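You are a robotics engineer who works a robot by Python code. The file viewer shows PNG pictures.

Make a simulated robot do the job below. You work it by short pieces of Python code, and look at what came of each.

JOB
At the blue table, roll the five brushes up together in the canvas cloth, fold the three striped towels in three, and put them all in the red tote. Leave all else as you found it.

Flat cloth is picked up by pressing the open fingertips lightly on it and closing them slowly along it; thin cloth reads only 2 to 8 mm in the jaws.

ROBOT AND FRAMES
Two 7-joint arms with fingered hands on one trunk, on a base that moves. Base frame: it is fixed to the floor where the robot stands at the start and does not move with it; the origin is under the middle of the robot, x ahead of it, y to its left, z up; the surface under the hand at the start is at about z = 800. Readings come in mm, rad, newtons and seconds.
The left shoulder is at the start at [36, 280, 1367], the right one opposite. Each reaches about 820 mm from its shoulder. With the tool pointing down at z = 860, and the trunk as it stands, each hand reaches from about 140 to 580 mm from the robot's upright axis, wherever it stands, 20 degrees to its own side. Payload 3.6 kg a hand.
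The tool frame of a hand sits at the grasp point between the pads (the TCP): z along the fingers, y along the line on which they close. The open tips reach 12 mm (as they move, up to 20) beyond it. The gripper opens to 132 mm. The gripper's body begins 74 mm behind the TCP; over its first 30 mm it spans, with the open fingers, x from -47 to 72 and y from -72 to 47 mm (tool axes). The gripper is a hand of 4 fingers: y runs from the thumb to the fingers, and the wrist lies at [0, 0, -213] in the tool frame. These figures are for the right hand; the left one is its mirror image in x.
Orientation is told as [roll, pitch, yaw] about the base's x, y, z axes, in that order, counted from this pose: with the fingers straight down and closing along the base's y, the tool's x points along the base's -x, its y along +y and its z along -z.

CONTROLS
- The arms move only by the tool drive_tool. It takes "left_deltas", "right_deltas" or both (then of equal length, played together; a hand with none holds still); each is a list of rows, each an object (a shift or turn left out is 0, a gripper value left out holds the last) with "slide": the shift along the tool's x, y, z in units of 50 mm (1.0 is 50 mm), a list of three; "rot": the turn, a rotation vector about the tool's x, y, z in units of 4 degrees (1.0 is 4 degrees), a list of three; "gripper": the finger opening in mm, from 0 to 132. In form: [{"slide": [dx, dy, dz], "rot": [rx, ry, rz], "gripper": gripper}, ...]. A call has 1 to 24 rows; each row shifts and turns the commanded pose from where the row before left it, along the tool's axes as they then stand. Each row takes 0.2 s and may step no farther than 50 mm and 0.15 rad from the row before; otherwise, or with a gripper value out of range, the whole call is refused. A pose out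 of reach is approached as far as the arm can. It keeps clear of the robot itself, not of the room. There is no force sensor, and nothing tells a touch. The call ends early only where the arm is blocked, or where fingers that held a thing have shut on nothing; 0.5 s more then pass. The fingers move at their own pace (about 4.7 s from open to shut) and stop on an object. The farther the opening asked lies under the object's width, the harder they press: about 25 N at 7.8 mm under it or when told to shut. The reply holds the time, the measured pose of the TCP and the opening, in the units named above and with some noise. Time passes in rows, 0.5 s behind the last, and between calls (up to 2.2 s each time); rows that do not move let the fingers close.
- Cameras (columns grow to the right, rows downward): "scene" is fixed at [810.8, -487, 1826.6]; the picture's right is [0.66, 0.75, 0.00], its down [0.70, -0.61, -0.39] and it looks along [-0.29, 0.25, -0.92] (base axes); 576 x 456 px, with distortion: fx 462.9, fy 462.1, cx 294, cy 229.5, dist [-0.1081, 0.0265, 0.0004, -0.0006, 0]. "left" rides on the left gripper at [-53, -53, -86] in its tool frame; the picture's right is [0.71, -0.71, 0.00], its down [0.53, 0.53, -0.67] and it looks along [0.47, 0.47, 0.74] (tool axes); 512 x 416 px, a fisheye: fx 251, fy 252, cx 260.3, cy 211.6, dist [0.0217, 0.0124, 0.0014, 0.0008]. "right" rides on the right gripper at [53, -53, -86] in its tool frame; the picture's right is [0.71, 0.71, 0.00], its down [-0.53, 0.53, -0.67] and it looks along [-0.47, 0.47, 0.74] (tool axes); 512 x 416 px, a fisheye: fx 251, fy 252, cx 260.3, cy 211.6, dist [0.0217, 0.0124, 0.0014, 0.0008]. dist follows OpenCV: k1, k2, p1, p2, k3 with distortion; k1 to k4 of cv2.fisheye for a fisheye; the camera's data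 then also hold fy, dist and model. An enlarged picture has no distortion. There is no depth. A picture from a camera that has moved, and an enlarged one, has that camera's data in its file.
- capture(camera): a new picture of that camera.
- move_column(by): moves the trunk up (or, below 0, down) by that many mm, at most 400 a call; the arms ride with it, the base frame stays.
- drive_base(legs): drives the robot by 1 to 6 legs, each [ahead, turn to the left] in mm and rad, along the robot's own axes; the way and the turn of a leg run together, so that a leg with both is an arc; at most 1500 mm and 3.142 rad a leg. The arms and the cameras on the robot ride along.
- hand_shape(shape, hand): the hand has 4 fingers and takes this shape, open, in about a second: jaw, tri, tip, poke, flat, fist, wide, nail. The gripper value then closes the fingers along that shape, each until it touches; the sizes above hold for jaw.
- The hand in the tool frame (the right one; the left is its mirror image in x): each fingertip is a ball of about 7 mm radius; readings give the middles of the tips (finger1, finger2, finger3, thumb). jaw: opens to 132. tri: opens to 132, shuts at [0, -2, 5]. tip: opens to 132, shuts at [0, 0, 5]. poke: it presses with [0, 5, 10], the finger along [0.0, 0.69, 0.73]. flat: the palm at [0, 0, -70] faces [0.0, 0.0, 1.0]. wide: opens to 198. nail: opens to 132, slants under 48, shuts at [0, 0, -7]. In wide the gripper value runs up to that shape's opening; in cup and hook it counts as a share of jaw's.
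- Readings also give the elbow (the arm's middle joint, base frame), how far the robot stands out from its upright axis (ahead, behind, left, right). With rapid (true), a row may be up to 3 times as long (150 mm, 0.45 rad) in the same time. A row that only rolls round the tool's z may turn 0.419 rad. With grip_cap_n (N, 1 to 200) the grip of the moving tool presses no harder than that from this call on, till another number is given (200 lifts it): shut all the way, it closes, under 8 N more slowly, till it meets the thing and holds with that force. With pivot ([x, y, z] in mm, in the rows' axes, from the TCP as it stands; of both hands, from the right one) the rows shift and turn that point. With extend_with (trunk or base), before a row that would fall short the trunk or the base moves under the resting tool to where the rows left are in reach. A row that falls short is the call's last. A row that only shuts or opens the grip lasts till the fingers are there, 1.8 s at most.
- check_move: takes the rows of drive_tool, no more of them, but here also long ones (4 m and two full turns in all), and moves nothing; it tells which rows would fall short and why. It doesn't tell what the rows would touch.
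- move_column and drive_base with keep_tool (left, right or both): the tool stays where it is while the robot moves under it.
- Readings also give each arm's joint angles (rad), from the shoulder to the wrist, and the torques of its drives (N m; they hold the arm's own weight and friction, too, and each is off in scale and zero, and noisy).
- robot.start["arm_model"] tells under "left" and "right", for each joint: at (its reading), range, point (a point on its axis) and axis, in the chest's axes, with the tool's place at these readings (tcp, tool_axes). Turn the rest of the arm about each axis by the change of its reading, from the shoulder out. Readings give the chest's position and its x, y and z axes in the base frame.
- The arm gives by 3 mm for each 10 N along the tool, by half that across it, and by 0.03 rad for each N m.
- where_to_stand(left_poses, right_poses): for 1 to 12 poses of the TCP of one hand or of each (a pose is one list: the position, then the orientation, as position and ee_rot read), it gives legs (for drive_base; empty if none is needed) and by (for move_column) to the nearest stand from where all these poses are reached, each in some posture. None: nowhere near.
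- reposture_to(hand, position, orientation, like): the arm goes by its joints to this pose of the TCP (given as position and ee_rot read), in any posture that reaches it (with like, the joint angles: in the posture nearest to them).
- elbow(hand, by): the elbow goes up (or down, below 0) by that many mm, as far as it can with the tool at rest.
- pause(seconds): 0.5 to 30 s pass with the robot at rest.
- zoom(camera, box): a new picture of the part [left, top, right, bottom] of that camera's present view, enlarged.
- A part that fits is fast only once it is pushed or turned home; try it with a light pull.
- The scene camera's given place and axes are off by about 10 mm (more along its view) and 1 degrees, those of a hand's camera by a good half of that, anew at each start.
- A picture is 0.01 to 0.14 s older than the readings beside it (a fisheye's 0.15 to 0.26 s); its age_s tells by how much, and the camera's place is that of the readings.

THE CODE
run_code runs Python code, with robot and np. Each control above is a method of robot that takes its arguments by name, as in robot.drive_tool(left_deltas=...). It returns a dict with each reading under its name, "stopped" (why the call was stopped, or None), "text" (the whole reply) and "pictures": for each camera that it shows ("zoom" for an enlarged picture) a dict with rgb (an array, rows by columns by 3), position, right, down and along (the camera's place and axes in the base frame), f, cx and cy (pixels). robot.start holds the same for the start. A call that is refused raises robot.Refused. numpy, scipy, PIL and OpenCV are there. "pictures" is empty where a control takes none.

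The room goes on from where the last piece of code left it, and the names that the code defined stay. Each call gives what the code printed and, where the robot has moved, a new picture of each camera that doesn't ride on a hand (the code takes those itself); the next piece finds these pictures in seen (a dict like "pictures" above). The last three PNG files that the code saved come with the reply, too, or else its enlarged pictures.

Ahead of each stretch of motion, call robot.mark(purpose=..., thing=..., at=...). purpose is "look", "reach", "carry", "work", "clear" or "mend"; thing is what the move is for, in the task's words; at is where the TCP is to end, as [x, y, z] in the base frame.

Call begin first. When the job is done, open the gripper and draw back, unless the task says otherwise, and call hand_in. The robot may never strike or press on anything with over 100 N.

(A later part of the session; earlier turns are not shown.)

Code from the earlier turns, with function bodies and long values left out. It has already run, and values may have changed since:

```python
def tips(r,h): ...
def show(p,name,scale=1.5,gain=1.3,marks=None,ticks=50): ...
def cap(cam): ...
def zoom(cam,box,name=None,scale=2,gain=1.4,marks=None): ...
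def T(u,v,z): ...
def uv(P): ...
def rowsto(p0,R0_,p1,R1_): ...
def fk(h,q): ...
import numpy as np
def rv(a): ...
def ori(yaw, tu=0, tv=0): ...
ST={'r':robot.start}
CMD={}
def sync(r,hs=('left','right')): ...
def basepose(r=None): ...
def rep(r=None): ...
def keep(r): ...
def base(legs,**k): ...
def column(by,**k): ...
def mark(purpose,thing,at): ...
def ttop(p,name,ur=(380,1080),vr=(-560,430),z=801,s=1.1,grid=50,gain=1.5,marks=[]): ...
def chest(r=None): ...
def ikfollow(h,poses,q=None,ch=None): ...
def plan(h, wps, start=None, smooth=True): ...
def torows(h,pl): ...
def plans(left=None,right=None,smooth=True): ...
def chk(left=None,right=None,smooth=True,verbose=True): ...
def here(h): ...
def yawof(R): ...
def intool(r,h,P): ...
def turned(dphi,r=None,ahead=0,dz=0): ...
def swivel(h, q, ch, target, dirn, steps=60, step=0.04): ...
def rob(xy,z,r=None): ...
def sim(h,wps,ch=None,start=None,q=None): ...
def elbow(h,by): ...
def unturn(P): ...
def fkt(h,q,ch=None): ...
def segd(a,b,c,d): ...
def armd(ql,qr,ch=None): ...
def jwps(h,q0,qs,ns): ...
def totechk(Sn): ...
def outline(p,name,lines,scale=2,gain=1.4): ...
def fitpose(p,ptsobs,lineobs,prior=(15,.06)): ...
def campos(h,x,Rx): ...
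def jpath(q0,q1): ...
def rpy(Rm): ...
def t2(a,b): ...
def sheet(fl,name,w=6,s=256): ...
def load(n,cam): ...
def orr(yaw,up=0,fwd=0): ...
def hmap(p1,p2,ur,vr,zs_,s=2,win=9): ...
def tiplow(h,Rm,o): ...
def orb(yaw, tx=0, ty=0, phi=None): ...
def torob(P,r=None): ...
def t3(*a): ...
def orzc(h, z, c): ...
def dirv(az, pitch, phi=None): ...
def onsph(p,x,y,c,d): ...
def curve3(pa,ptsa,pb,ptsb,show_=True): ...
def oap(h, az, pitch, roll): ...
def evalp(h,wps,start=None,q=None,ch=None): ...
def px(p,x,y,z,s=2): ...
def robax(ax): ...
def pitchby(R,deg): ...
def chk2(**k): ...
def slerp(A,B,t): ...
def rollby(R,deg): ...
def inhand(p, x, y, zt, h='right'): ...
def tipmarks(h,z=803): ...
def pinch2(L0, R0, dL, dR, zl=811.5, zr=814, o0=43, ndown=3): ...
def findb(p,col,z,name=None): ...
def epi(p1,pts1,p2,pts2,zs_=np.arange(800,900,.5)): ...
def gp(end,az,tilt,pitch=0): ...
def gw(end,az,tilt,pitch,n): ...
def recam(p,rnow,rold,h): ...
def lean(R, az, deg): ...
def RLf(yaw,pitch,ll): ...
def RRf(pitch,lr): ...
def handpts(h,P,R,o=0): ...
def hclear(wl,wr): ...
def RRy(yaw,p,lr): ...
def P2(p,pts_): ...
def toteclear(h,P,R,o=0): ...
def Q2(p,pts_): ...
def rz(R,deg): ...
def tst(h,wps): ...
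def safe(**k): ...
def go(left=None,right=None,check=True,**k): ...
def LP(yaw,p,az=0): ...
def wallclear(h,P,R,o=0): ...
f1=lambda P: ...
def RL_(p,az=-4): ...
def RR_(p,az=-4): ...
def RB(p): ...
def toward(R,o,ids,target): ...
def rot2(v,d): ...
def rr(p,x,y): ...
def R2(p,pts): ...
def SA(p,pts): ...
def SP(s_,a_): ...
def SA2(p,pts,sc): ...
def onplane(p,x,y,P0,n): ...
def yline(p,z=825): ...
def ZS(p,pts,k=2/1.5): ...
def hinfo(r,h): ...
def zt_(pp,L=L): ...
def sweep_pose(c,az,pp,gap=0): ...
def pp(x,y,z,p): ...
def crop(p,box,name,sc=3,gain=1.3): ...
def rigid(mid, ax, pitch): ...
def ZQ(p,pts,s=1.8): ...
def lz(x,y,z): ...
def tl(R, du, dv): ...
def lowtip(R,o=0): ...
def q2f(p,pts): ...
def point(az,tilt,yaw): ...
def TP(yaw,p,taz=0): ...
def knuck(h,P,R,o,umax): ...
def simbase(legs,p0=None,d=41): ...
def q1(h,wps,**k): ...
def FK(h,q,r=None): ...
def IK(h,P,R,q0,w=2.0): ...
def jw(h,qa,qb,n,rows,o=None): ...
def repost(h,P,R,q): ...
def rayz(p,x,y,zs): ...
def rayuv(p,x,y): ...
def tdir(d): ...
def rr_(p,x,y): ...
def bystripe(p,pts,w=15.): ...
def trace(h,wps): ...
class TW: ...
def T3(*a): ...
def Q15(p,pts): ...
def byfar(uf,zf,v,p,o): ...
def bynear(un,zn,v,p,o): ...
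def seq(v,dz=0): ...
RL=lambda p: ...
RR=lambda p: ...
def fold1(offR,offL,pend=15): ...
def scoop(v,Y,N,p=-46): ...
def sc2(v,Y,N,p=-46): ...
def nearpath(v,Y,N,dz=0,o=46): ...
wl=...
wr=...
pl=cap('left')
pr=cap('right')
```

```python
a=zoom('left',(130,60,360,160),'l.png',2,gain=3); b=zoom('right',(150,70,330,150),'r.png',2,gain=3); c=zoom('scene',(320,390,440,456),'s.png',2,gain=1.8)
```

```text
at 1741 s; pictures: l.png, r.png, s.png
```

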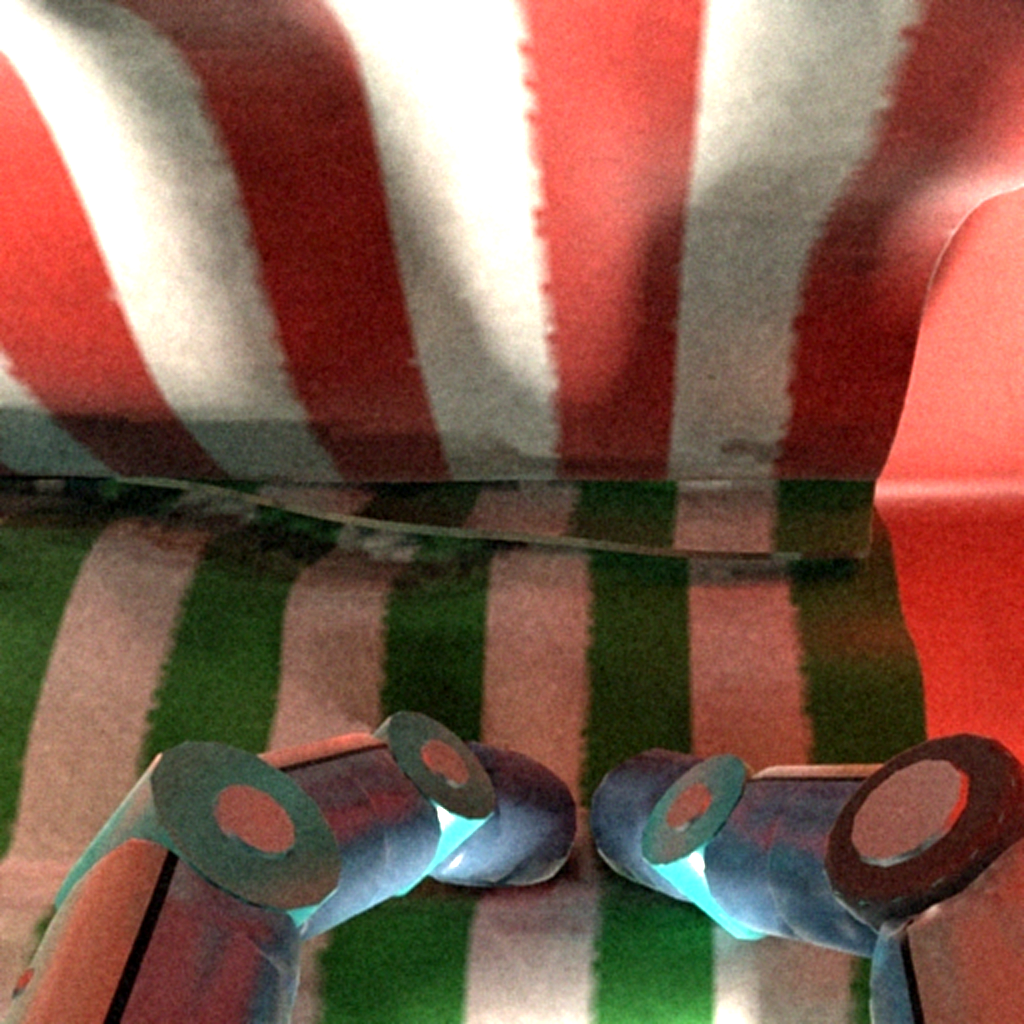

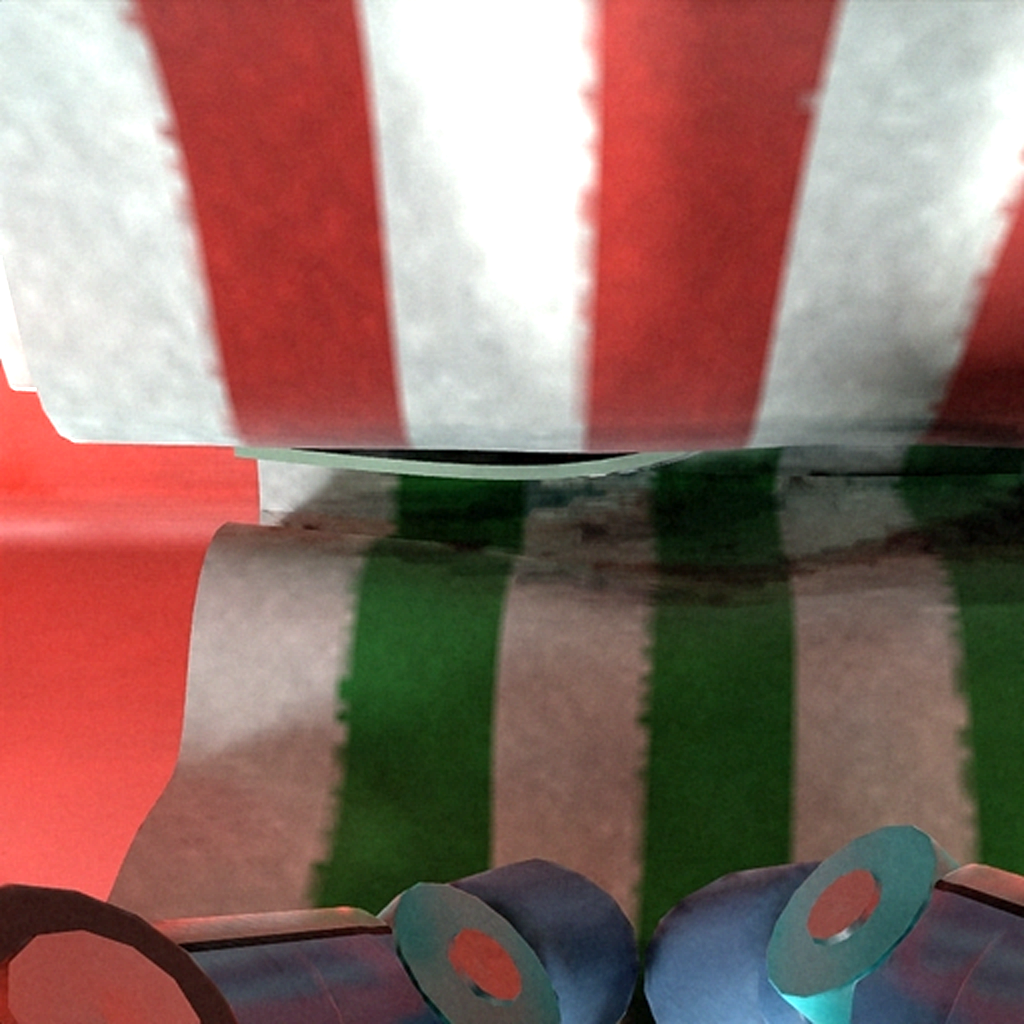

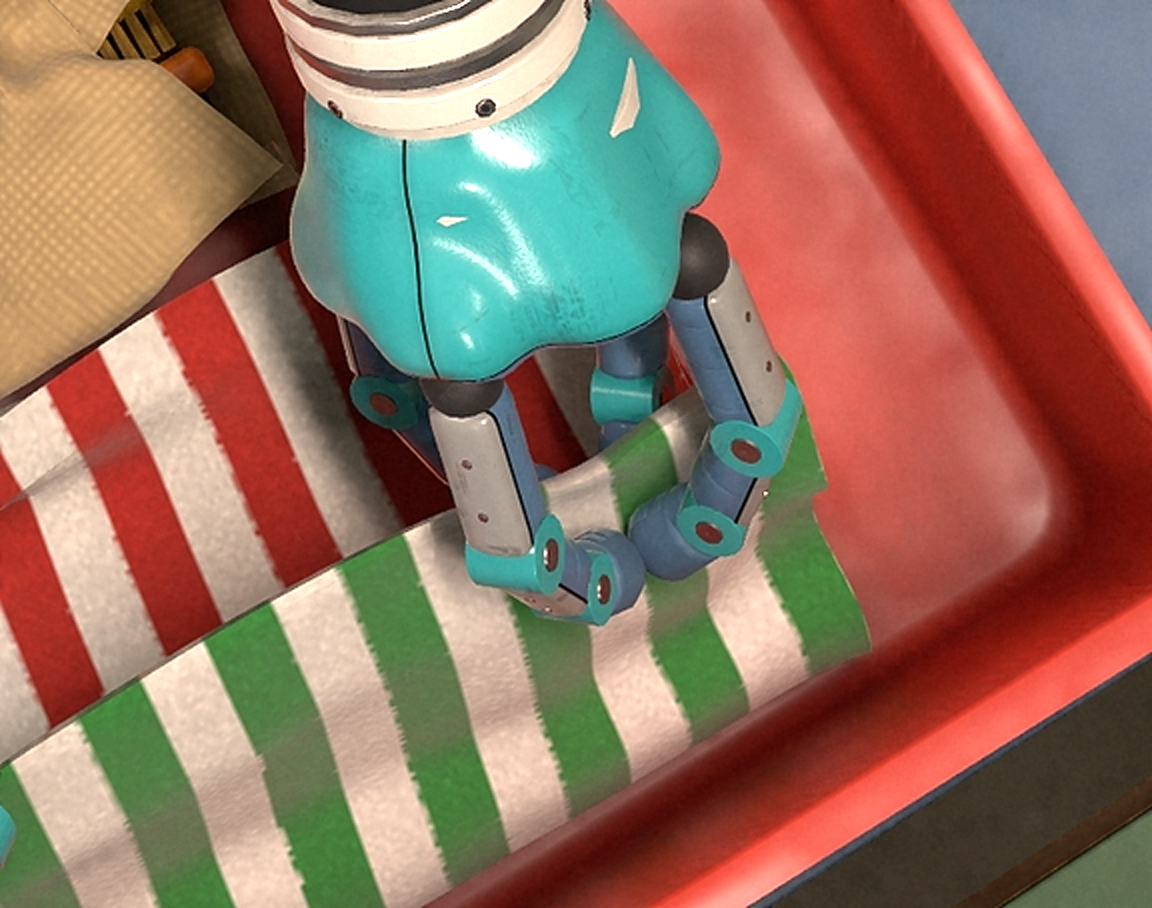

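```python
wl=[((998,-160,915),TP(225,-52,-3.5),2),((1016,-160,940),TP(225,-55,-3.5),3)]
wr=[((990,-337,917),TP(315,-52,-3.5),2),((1008,-337,942),TP(315,-55,-3.5),3)]
mark('mend','green striped towel',wl[-1][0])
go(left=wl,right=wr)
pl=cap('left'); pr=cap('right'); show(pl,'l.png',2,gain=1.8); show(pr,'r.png',2,gain=1.8)
```

```text
t 1742.6 stopped None base [ 329.7 -173.2    0.3] chest [ 334. -176. 1192.] out [700.0, 250.0, 350.0, 430.0]
  left [1016.4 -159.3  939.6] err [ 0.4  0.7 -0.4] 0.005 open 13.7 elbow [ 633.   51. 1043.] q [ 1.03  0.04 -0.68  1.01 -0.02 -1.05  0.12]
  right [1008.6 -337.2  941. ] err [ 0.6 -0.2 -1. ] 0.003 open 11.5 elbow [ 628. -528. 1039.] q [ 0.92  0.45 -0.79  1.38  0.15 -1.16  0.25]
at 1743 s; pictures: scene, l.png, r.png
```

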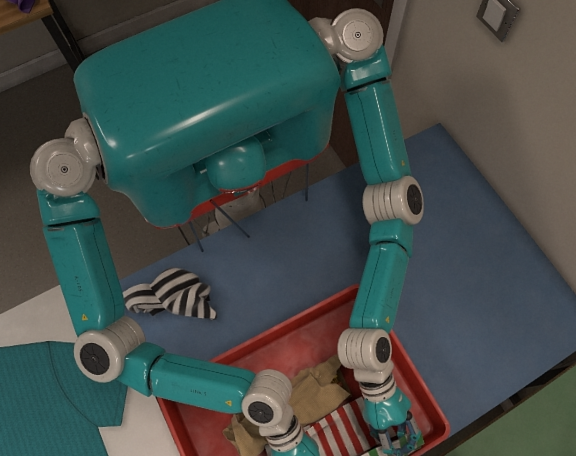

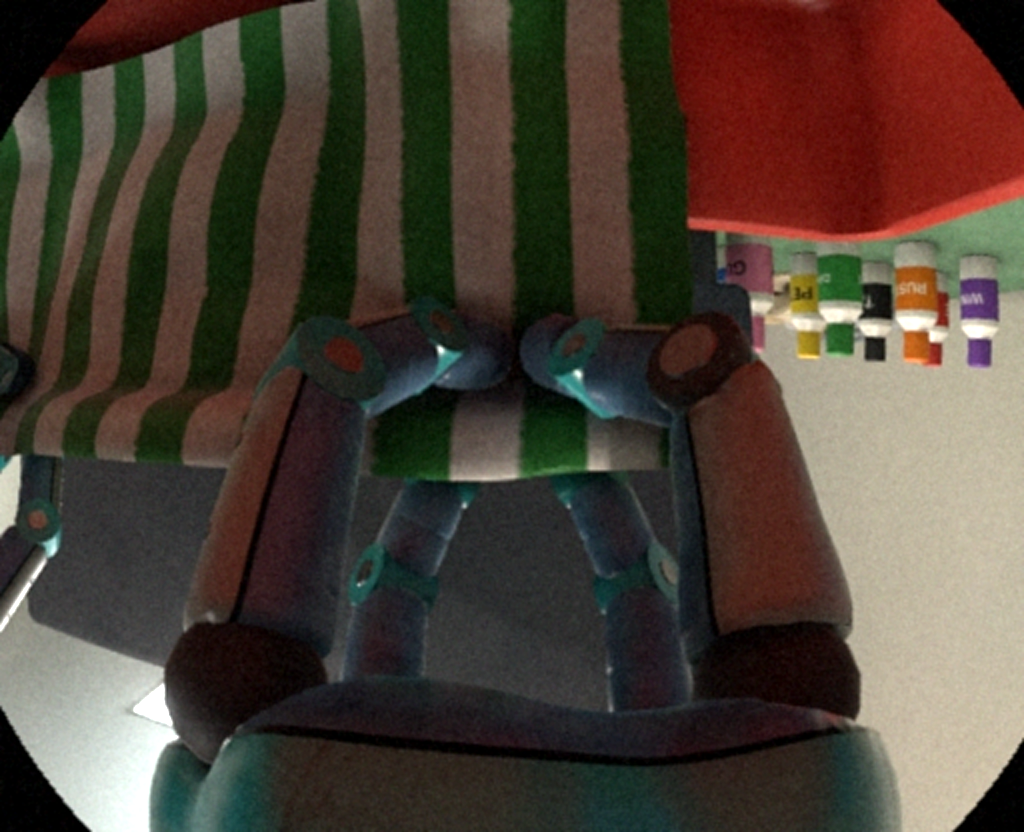

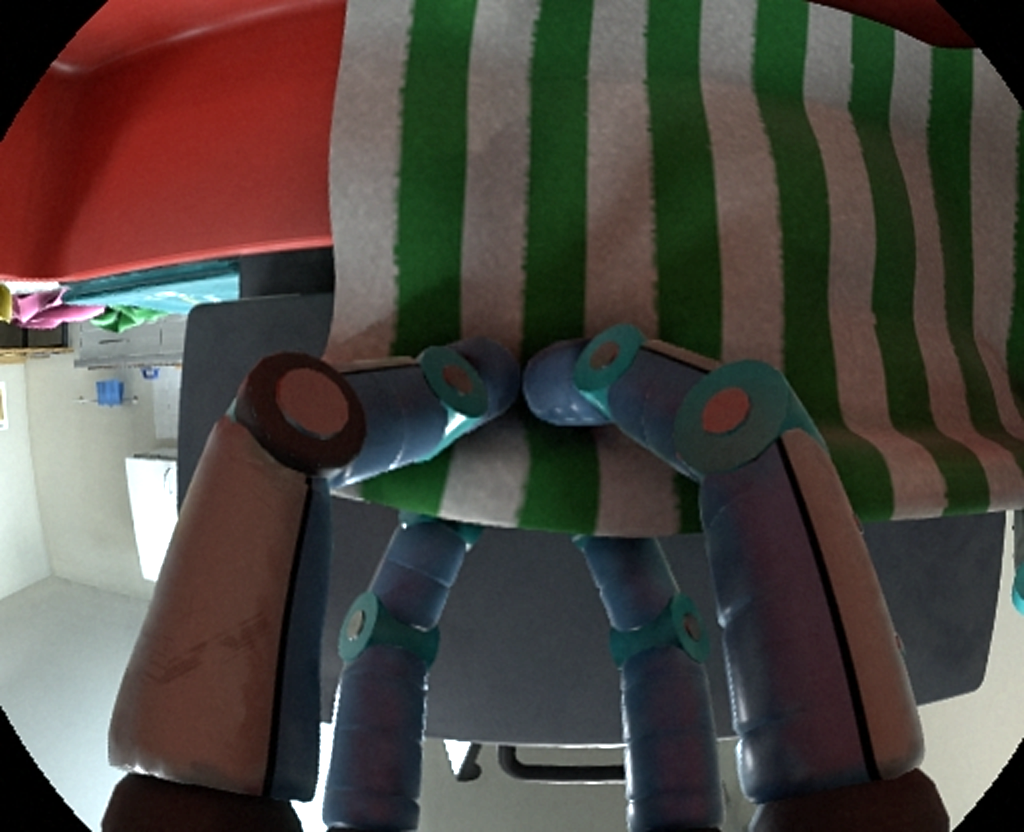

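```python
t3((pl,240,15),(pr,853,14));t3((pl,203,30),(pr,808,3));t3((pl,280,5),(pr,893,28))
for (p_,x,y) in ((a,600,480),(b,600,448),(a,100,478)):
    o,d=rr_(p_,x,y); print([np.round(o+d*(u_-o[0])/d[0]).tolist() for u_ in (995,1005,1015)])
```

```text
uv [1025. -245.  823.] rob [695. -76. 823.] [1.7, 1.7]
uv [1025. -260.  823.] rob [695. -91. 823.] [1.3, 1.3]
uv [1025. -231.  823.] rob [695. -62. 823.] [1.8, 1.8]
[[995.0, -157.0, 826.0], [1005.0, -158.0, 822.0], [1015.0, -159.0, 817.0]]
[[995.0, -343.0, 824.0], [1005.0, -344.0, 820.0], [1015.0, -344.0, 815.0]]
[[995.0, -224.0, 824.0], [1005.0, -230.0, 819.0], [1015.0, -236.0, 814.0]]
at 1743 s; pictures: none, as the robot has not moved
```

```python
wl=[((1027,-160,927),TP(225,-57,-3.5),3),((992,-160,925),TP(225,-53,-3.5),4),((964,-160,900),TP(225,-48,-3.5),3)]
wr=[((1020,-337,929),TP(315,-57,-3.5),3),((984,-337,927),TP(315,-53,-3.5),4),((956,-337,902),TP(315,-48,-3.5),3)]
mark('carry','green striped towel',(938,-161,846))
go(left=wl,right=wr)
pl=cap('left'); pr=cap('right'); show(pl,'l.png',2,gain=2.2); show(pr,'r.png',2,gain=2.2); c=zoom('scene',(280,380,440,456),'s.png',2,gain=1.8)
```

```text
t 1745.7 stopped None base [ 329.7 -173.2    0.3] chest [ 334. -176. 1193.] out [650.0, 250.0, 350.0, 450.0]
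  left [ 964.2 -159.6  899.9] err [ 0.2  0.4 -0.1] 0.006 open 13.7 elbow [ 612.   63. 1011.] q [ 0.91  0.04 -0.7   1.18  0.01 -1.2   0.1 ]
  right [ 956.2 -337.9  900.9] err [ 0.2 -0.9 -1.1] 0.005 open 11.5 elbow [ 607. -546. 1018.] q [ 0.82  0.48 -0.81  1.54  0.2  -1.26  0.27]
at 1746 s; pictures: scene, l.png, r.png, s.png
```

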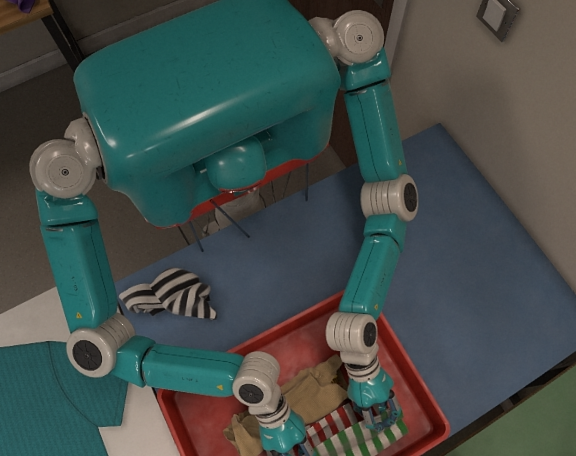

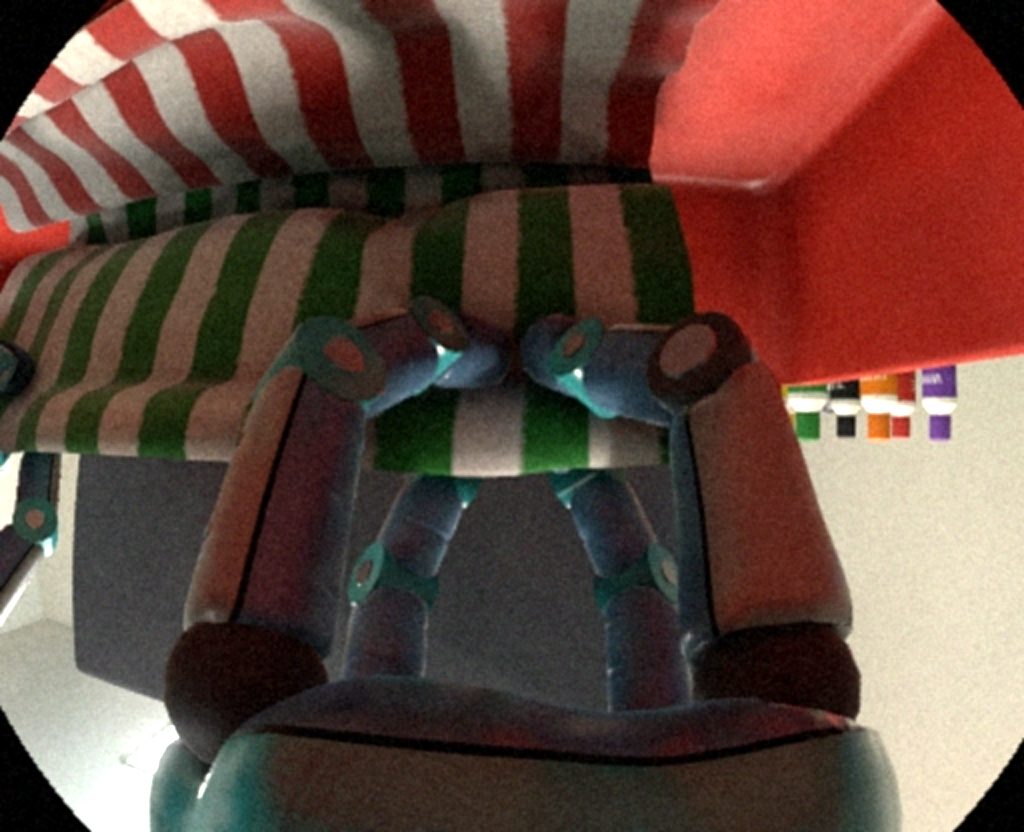

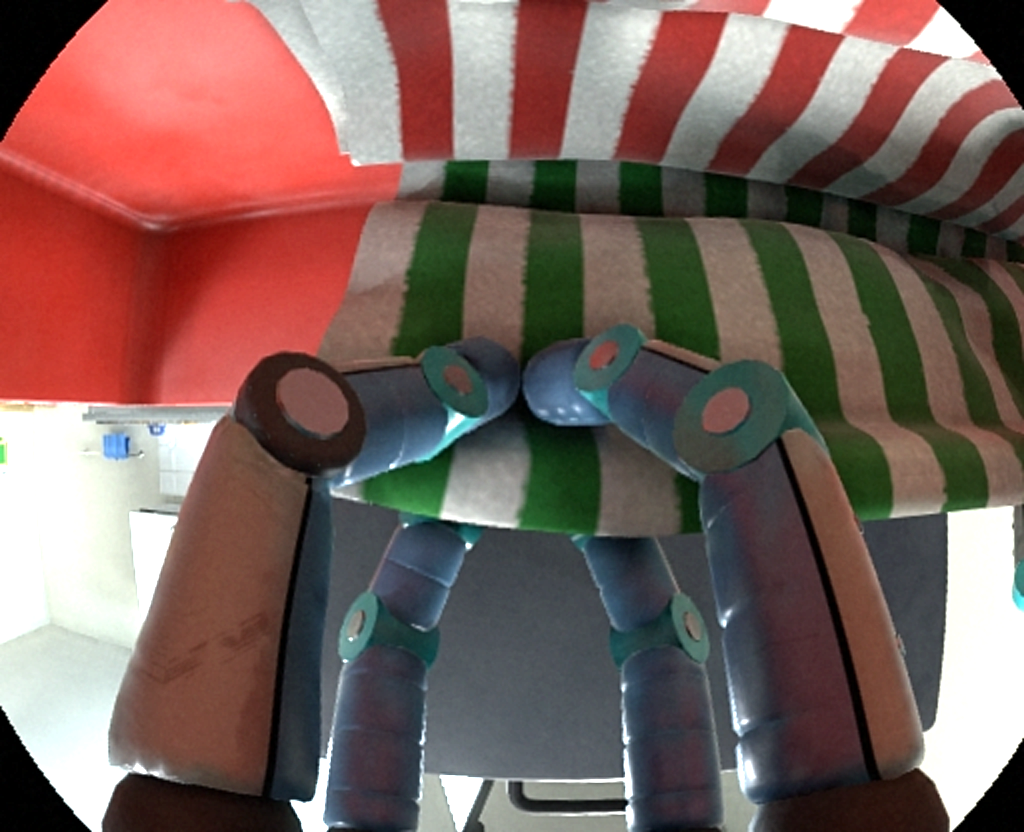

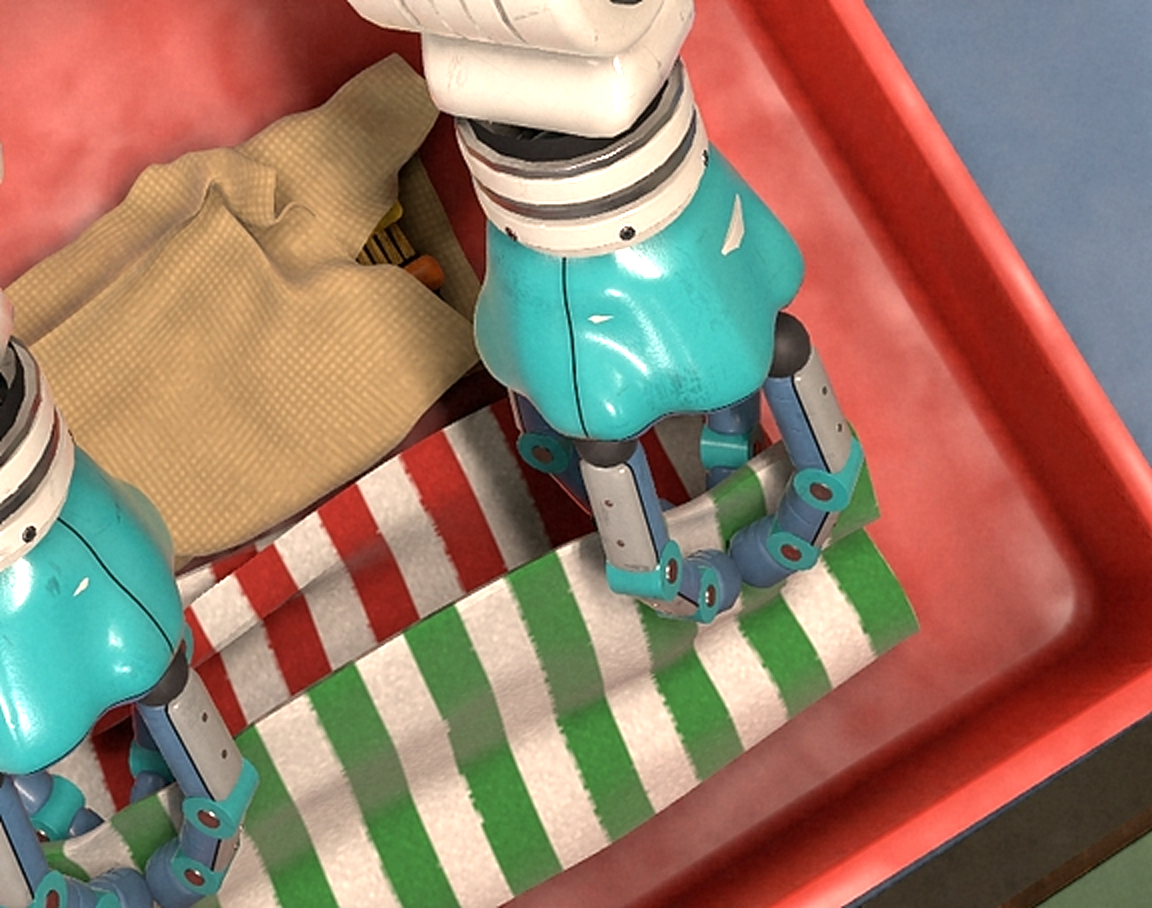

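```python
wl=[((944,-160,870),TP(225,-41,-3.5),3),((936,-160,846),TP(225,-35,-3.5),3)]
wr=[((936,-338,873),TP(315,-41,-3.5),3),((928,-338,850),TP(315,-35,-3.5),3)]
go(left=wl,right=wr)
pl=cap('left'); pr=cap('right'); show(pl,'l.png',2,gain=2.2); show(pr,'r.png',2,gain=2.2); c=zoom('scene',(260,370,440,456),'s.png',2,gain=1.8)
print([np.round(uv(t)) for t in tips(ST['r'],'left')],[np.round(uv(t)) for t in tips(ST['r'],'right')])
```

```text
t 1747.5 stopped None base [ 329.7 -173.2    0.3] chest [ 334. -176. 1193.] out [630.0, 250.0, 350.0, 440.0]
  left [ 936.1 -159.7  845.7] err [ 0.1  0.3 -0.3] 0.004 open 13.7 elbow [ 607.   52. 1008.] q [ 0.9   0.   -0.67  1.08  0.14 -1.26  0.02]
  right [ 928.7 -337.9  849.1] err [ 0.7  0.1 -0.9] 0.007 open 11.5 elbow [ 604. -540. 1011.] q [ 0.8   0.45 -0.8   1.46  0.37 -1.32  0.19]
[array([ 931., -167.,  839.]), array([ 943., -166.,  847.]), array([ 944., -154.,  848.]), array([ 933., -152.,  837.])] [array([ 925., -330.,  842.]), array([ 937., -332.,  849.]), array([ 935., -345.,  850.]), array([ 925., -345.,  841.])]
at 1747 s; pictures: scene, l.png, r.png, s.png
```

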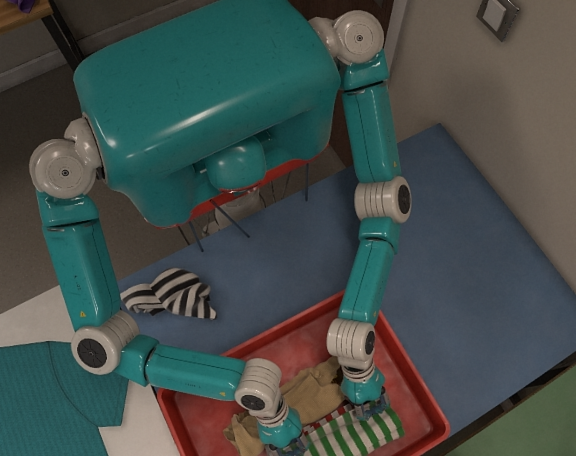

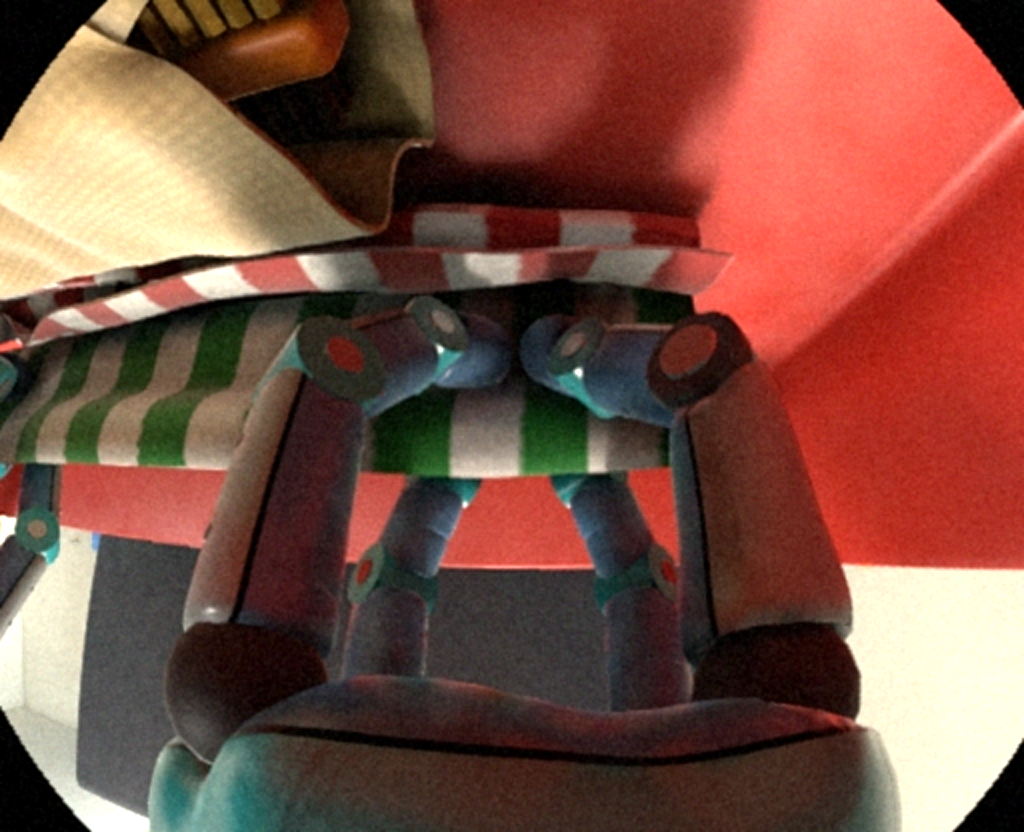

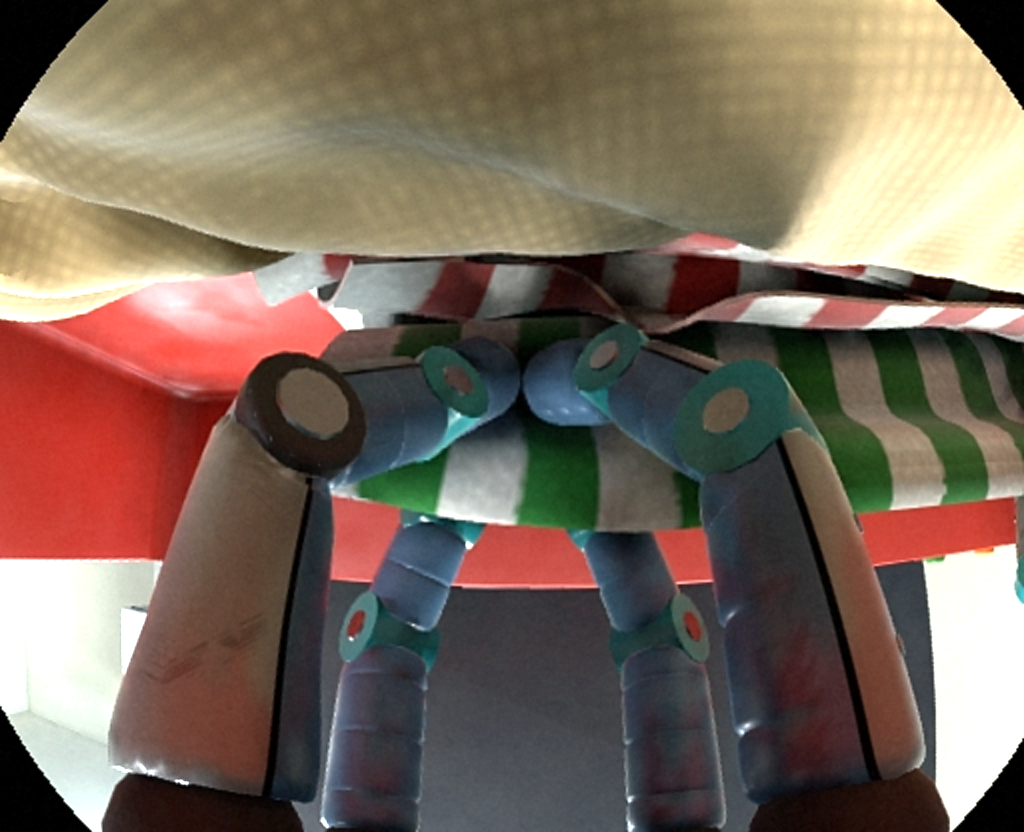

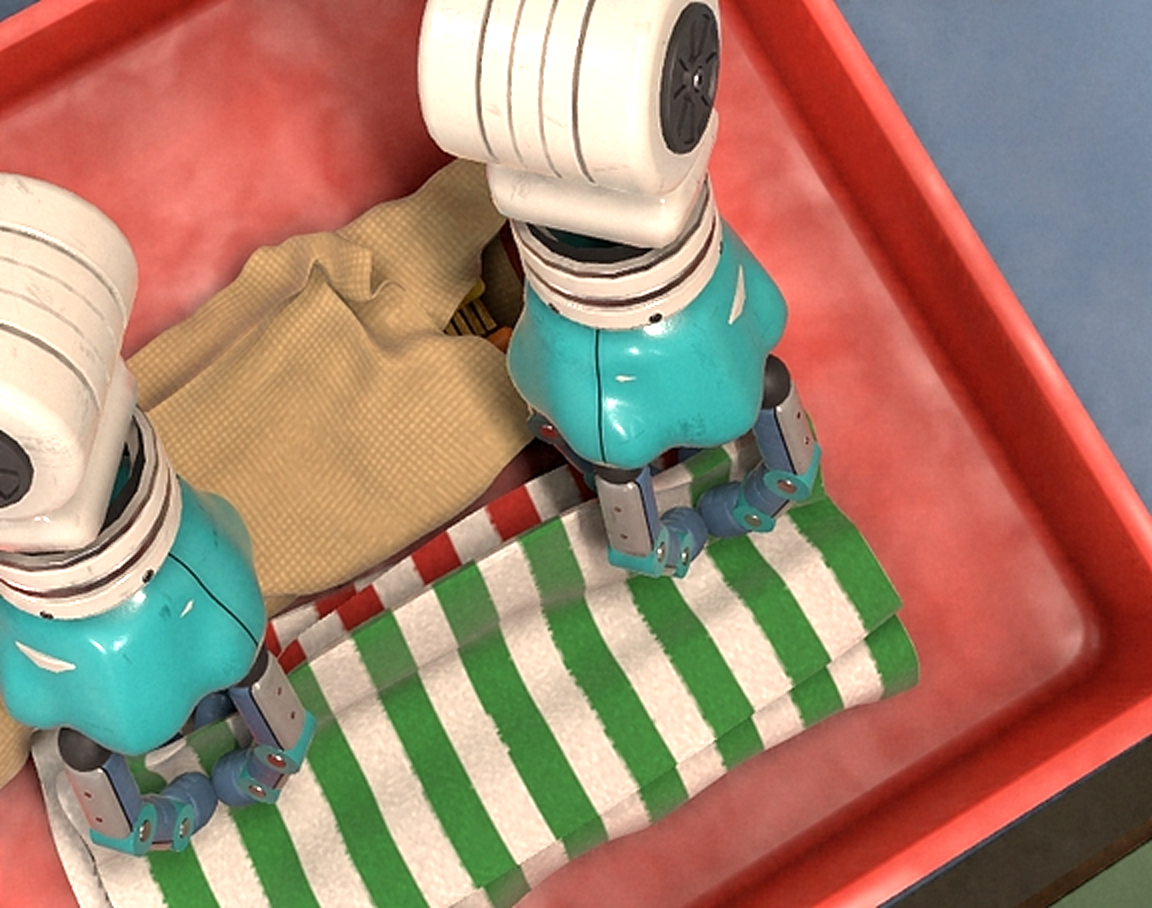

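```python
wl=[((935,-160,848),None,2,34),(None,None,2,34),((915,-160,851),TP(225,-33,-3.5),3),((893,-160,872),None,3),((860,-160,945),TP(225,-28,-2),4)]
wr=[((927,-338,852),None,2,34),(None,None,2,34),((908,-338,856),TP(315,-33,-3.5),3),((886,-338,877),None,3),((855,-338,948),TP(315,-28,-2),4)]
mark('clear','green striped towel',wl[-1][0])
go(left=wl,right=wr)
pl=cap('left'); pr=cap('right'); show(pl,'l.png',2,gain=1.6); show(pr,'r.png',2,gain=1.6); c=zoom('scene',(240,360,440,456),'s.png',2,gain=1.6)
```

```text
t 1750.8 stopped None base [ 329.7 -173.2    0.3] chest [ 334. -176. 1192.] out [560.0, 250.0, 350.0, 460.0]
  left [ 859.9 -158.8  945.1] err [-0.1  1.2  0.1] 0.004 open 34.6 elbow [ 613.   62. 1011.] q [ 0.91  0.04 -0.62  1.52  0.25 -1.79  0.07]
  right [ 855.6 -338.2  947.1] err [ 0.6 -0.2 -0.9] 0.004 open 34.4 elbow [ 611. -564. 1033.] q [ 0.84  0.54 -0.68  1.85  0.58 -1.75  0.22]
at 1751 s; pictures: scene, l.png, r.png, s.png
```

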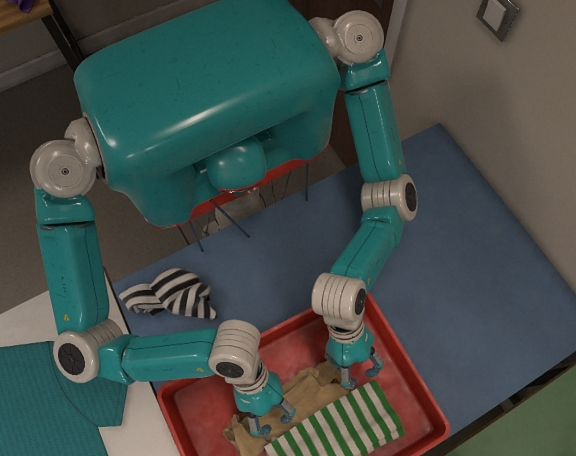

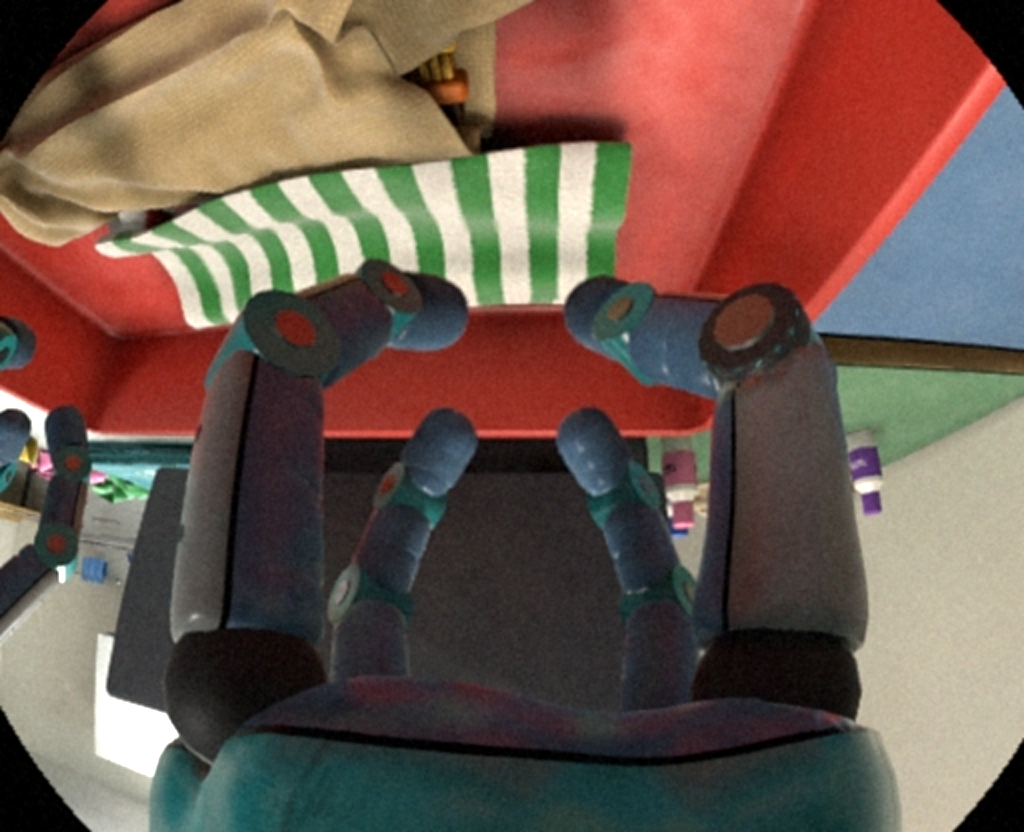

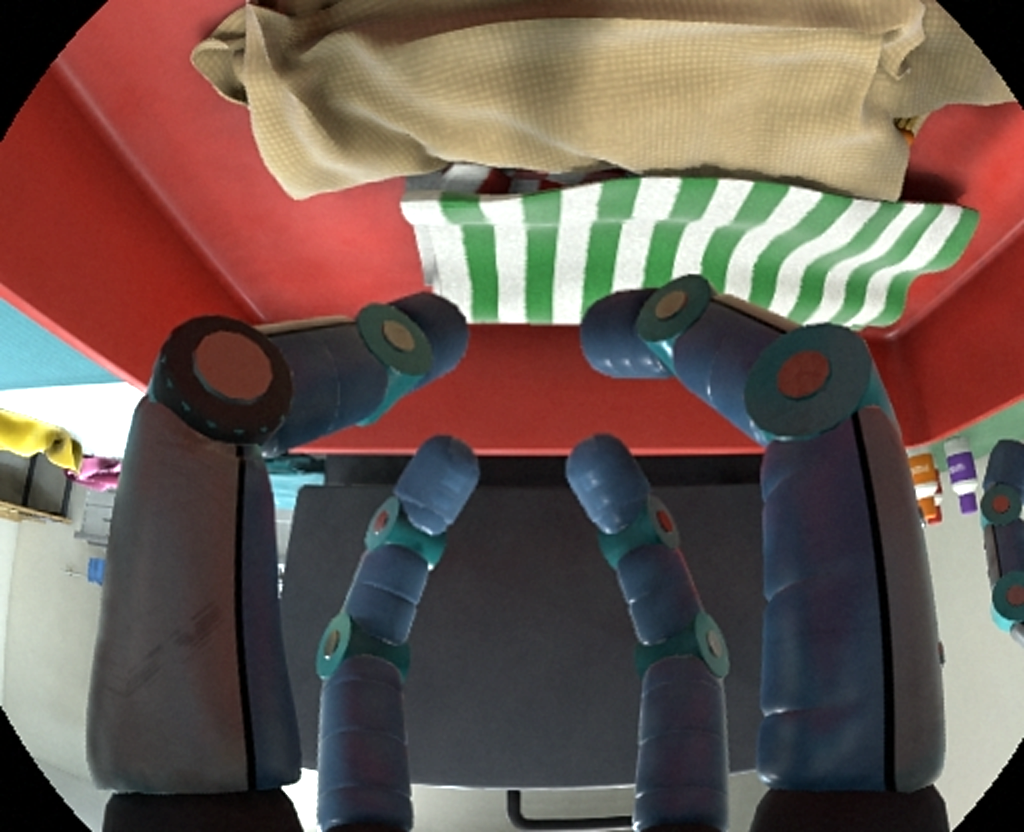

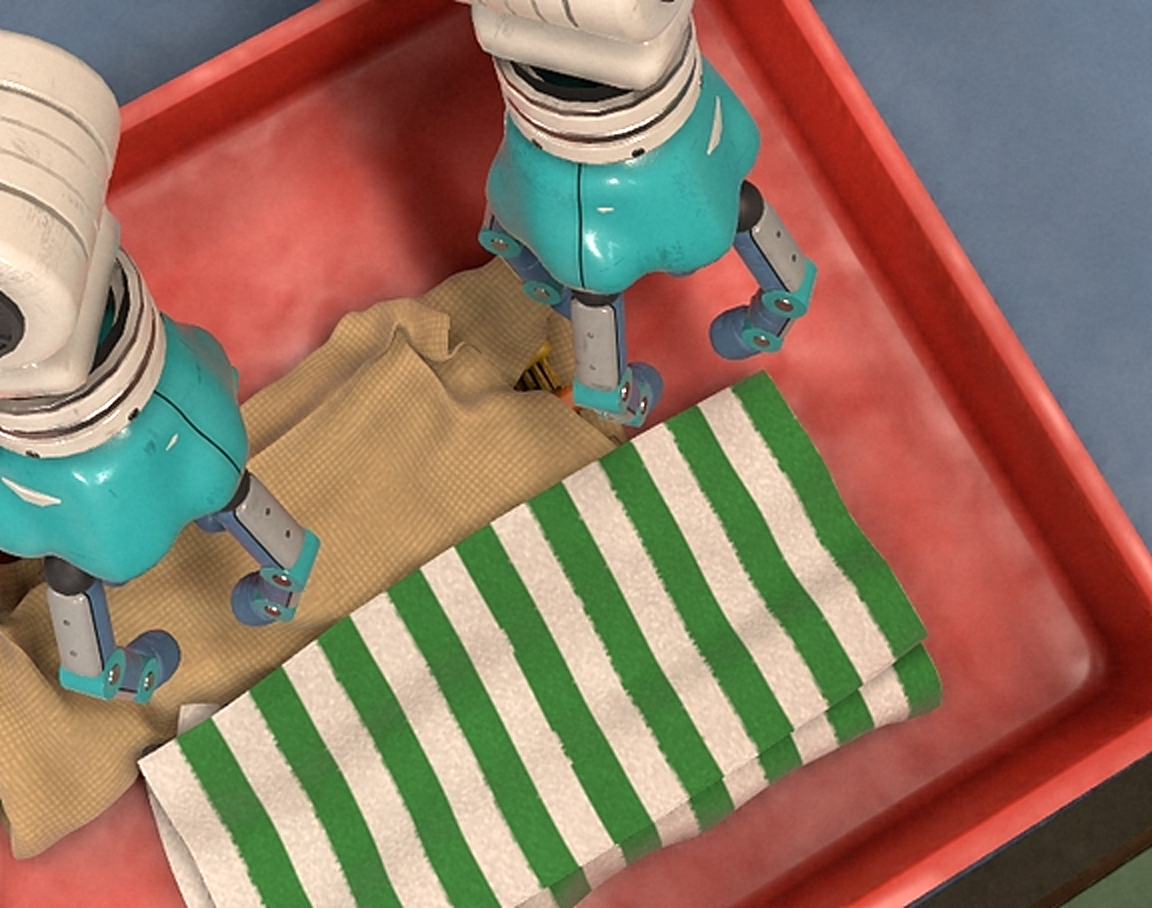

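```python
pb=zoom('scene',(112,250,224,338),'s.png',2,gain=1.7)
print(Q2(pb,[(0,0,805)]))
```

```text
[(334, -511)]
at 1751 s; pictures: s.png
```

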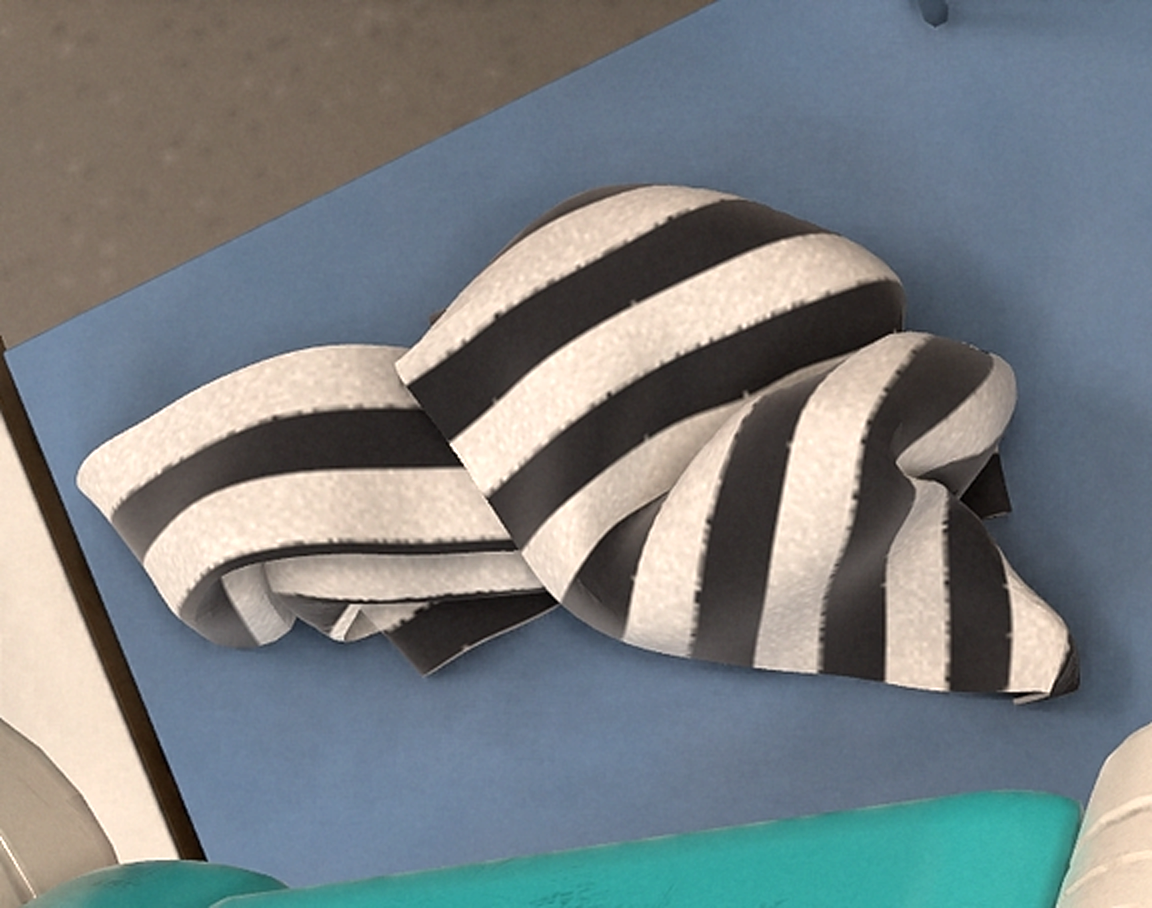

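```python
mark('reach','black striped towel',(470,-520,835))
column(100)
base([[-233,0]])
HD=float(basepose()[2]); print(basepose(),uv(CMD['left'][0]),uv(CMD['right'][0]))
pl=cap('left'); pr=cap('right'); show(pl,'l.png',2,gain=1.4); show(pr,'r.png',2,gain=1.4)
print(totechk(cap('scene')))
pb=zoom('scene',(112,250,224,338),'s.png',2,gain=1.7)
```

```text
t 1752.5 stopped None base [ 329.7 -173.2    0.3] chest [ 331. -176. 1292.] out [560.0, 250.0, 350.0, 460.0]
  left [ 860.5 -159.3 1044.6] err [0. 0. 0.] 0.000 open 34.6 elbow [ 606.   55. 1109.] q [ 0.88  0.01 -0.59  1.5   0.21 -1.79  0.03]
  right [ 856.2 -338.1 1046. ] err [0. 0. 0.] 0.000 open 34.4 elbow [ 607. -558. 1126.] q [ 0.81  0.51 -0.66  1.83  0.55 -1.76  0.19]
t 1754.6 stopped None base [  90.2 -179.5    0.4] chest [  94. -177. 1292.] out [560.0, 250.0, 350.0, 460.0]
  left [ 624.1 -161.2 1045.7] err [0. 0. 0.] 0.000 open 34.6 elbow [ 371.   54. 1109.] q [ 0.88  0.01 -0.59  1.5   0.21 -1.79  0.03]
  right [ 619.3 -339.8 1047.3] err [0. 0. 0.] 0.000 open 34.4 elbow [ 372. -559. 1127.] q [ 0.82  0.51 -0.66  1.84  0.55 -1.76  0.19]
(np.float64(90.15424597696851), np.float64(-179.52869389689286), np.float64(0.3678863022527126)) [ 624.063 -161.151 1045.7  ] [ 619.322 -339.837 1047.3  ]
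tote px shift [array([1.4, 2.7]), array([1.4, 2.3]), array([0.5, 0.3])]
None
at 1755 s; pictures: scene, l.png, r.png, s.png
```

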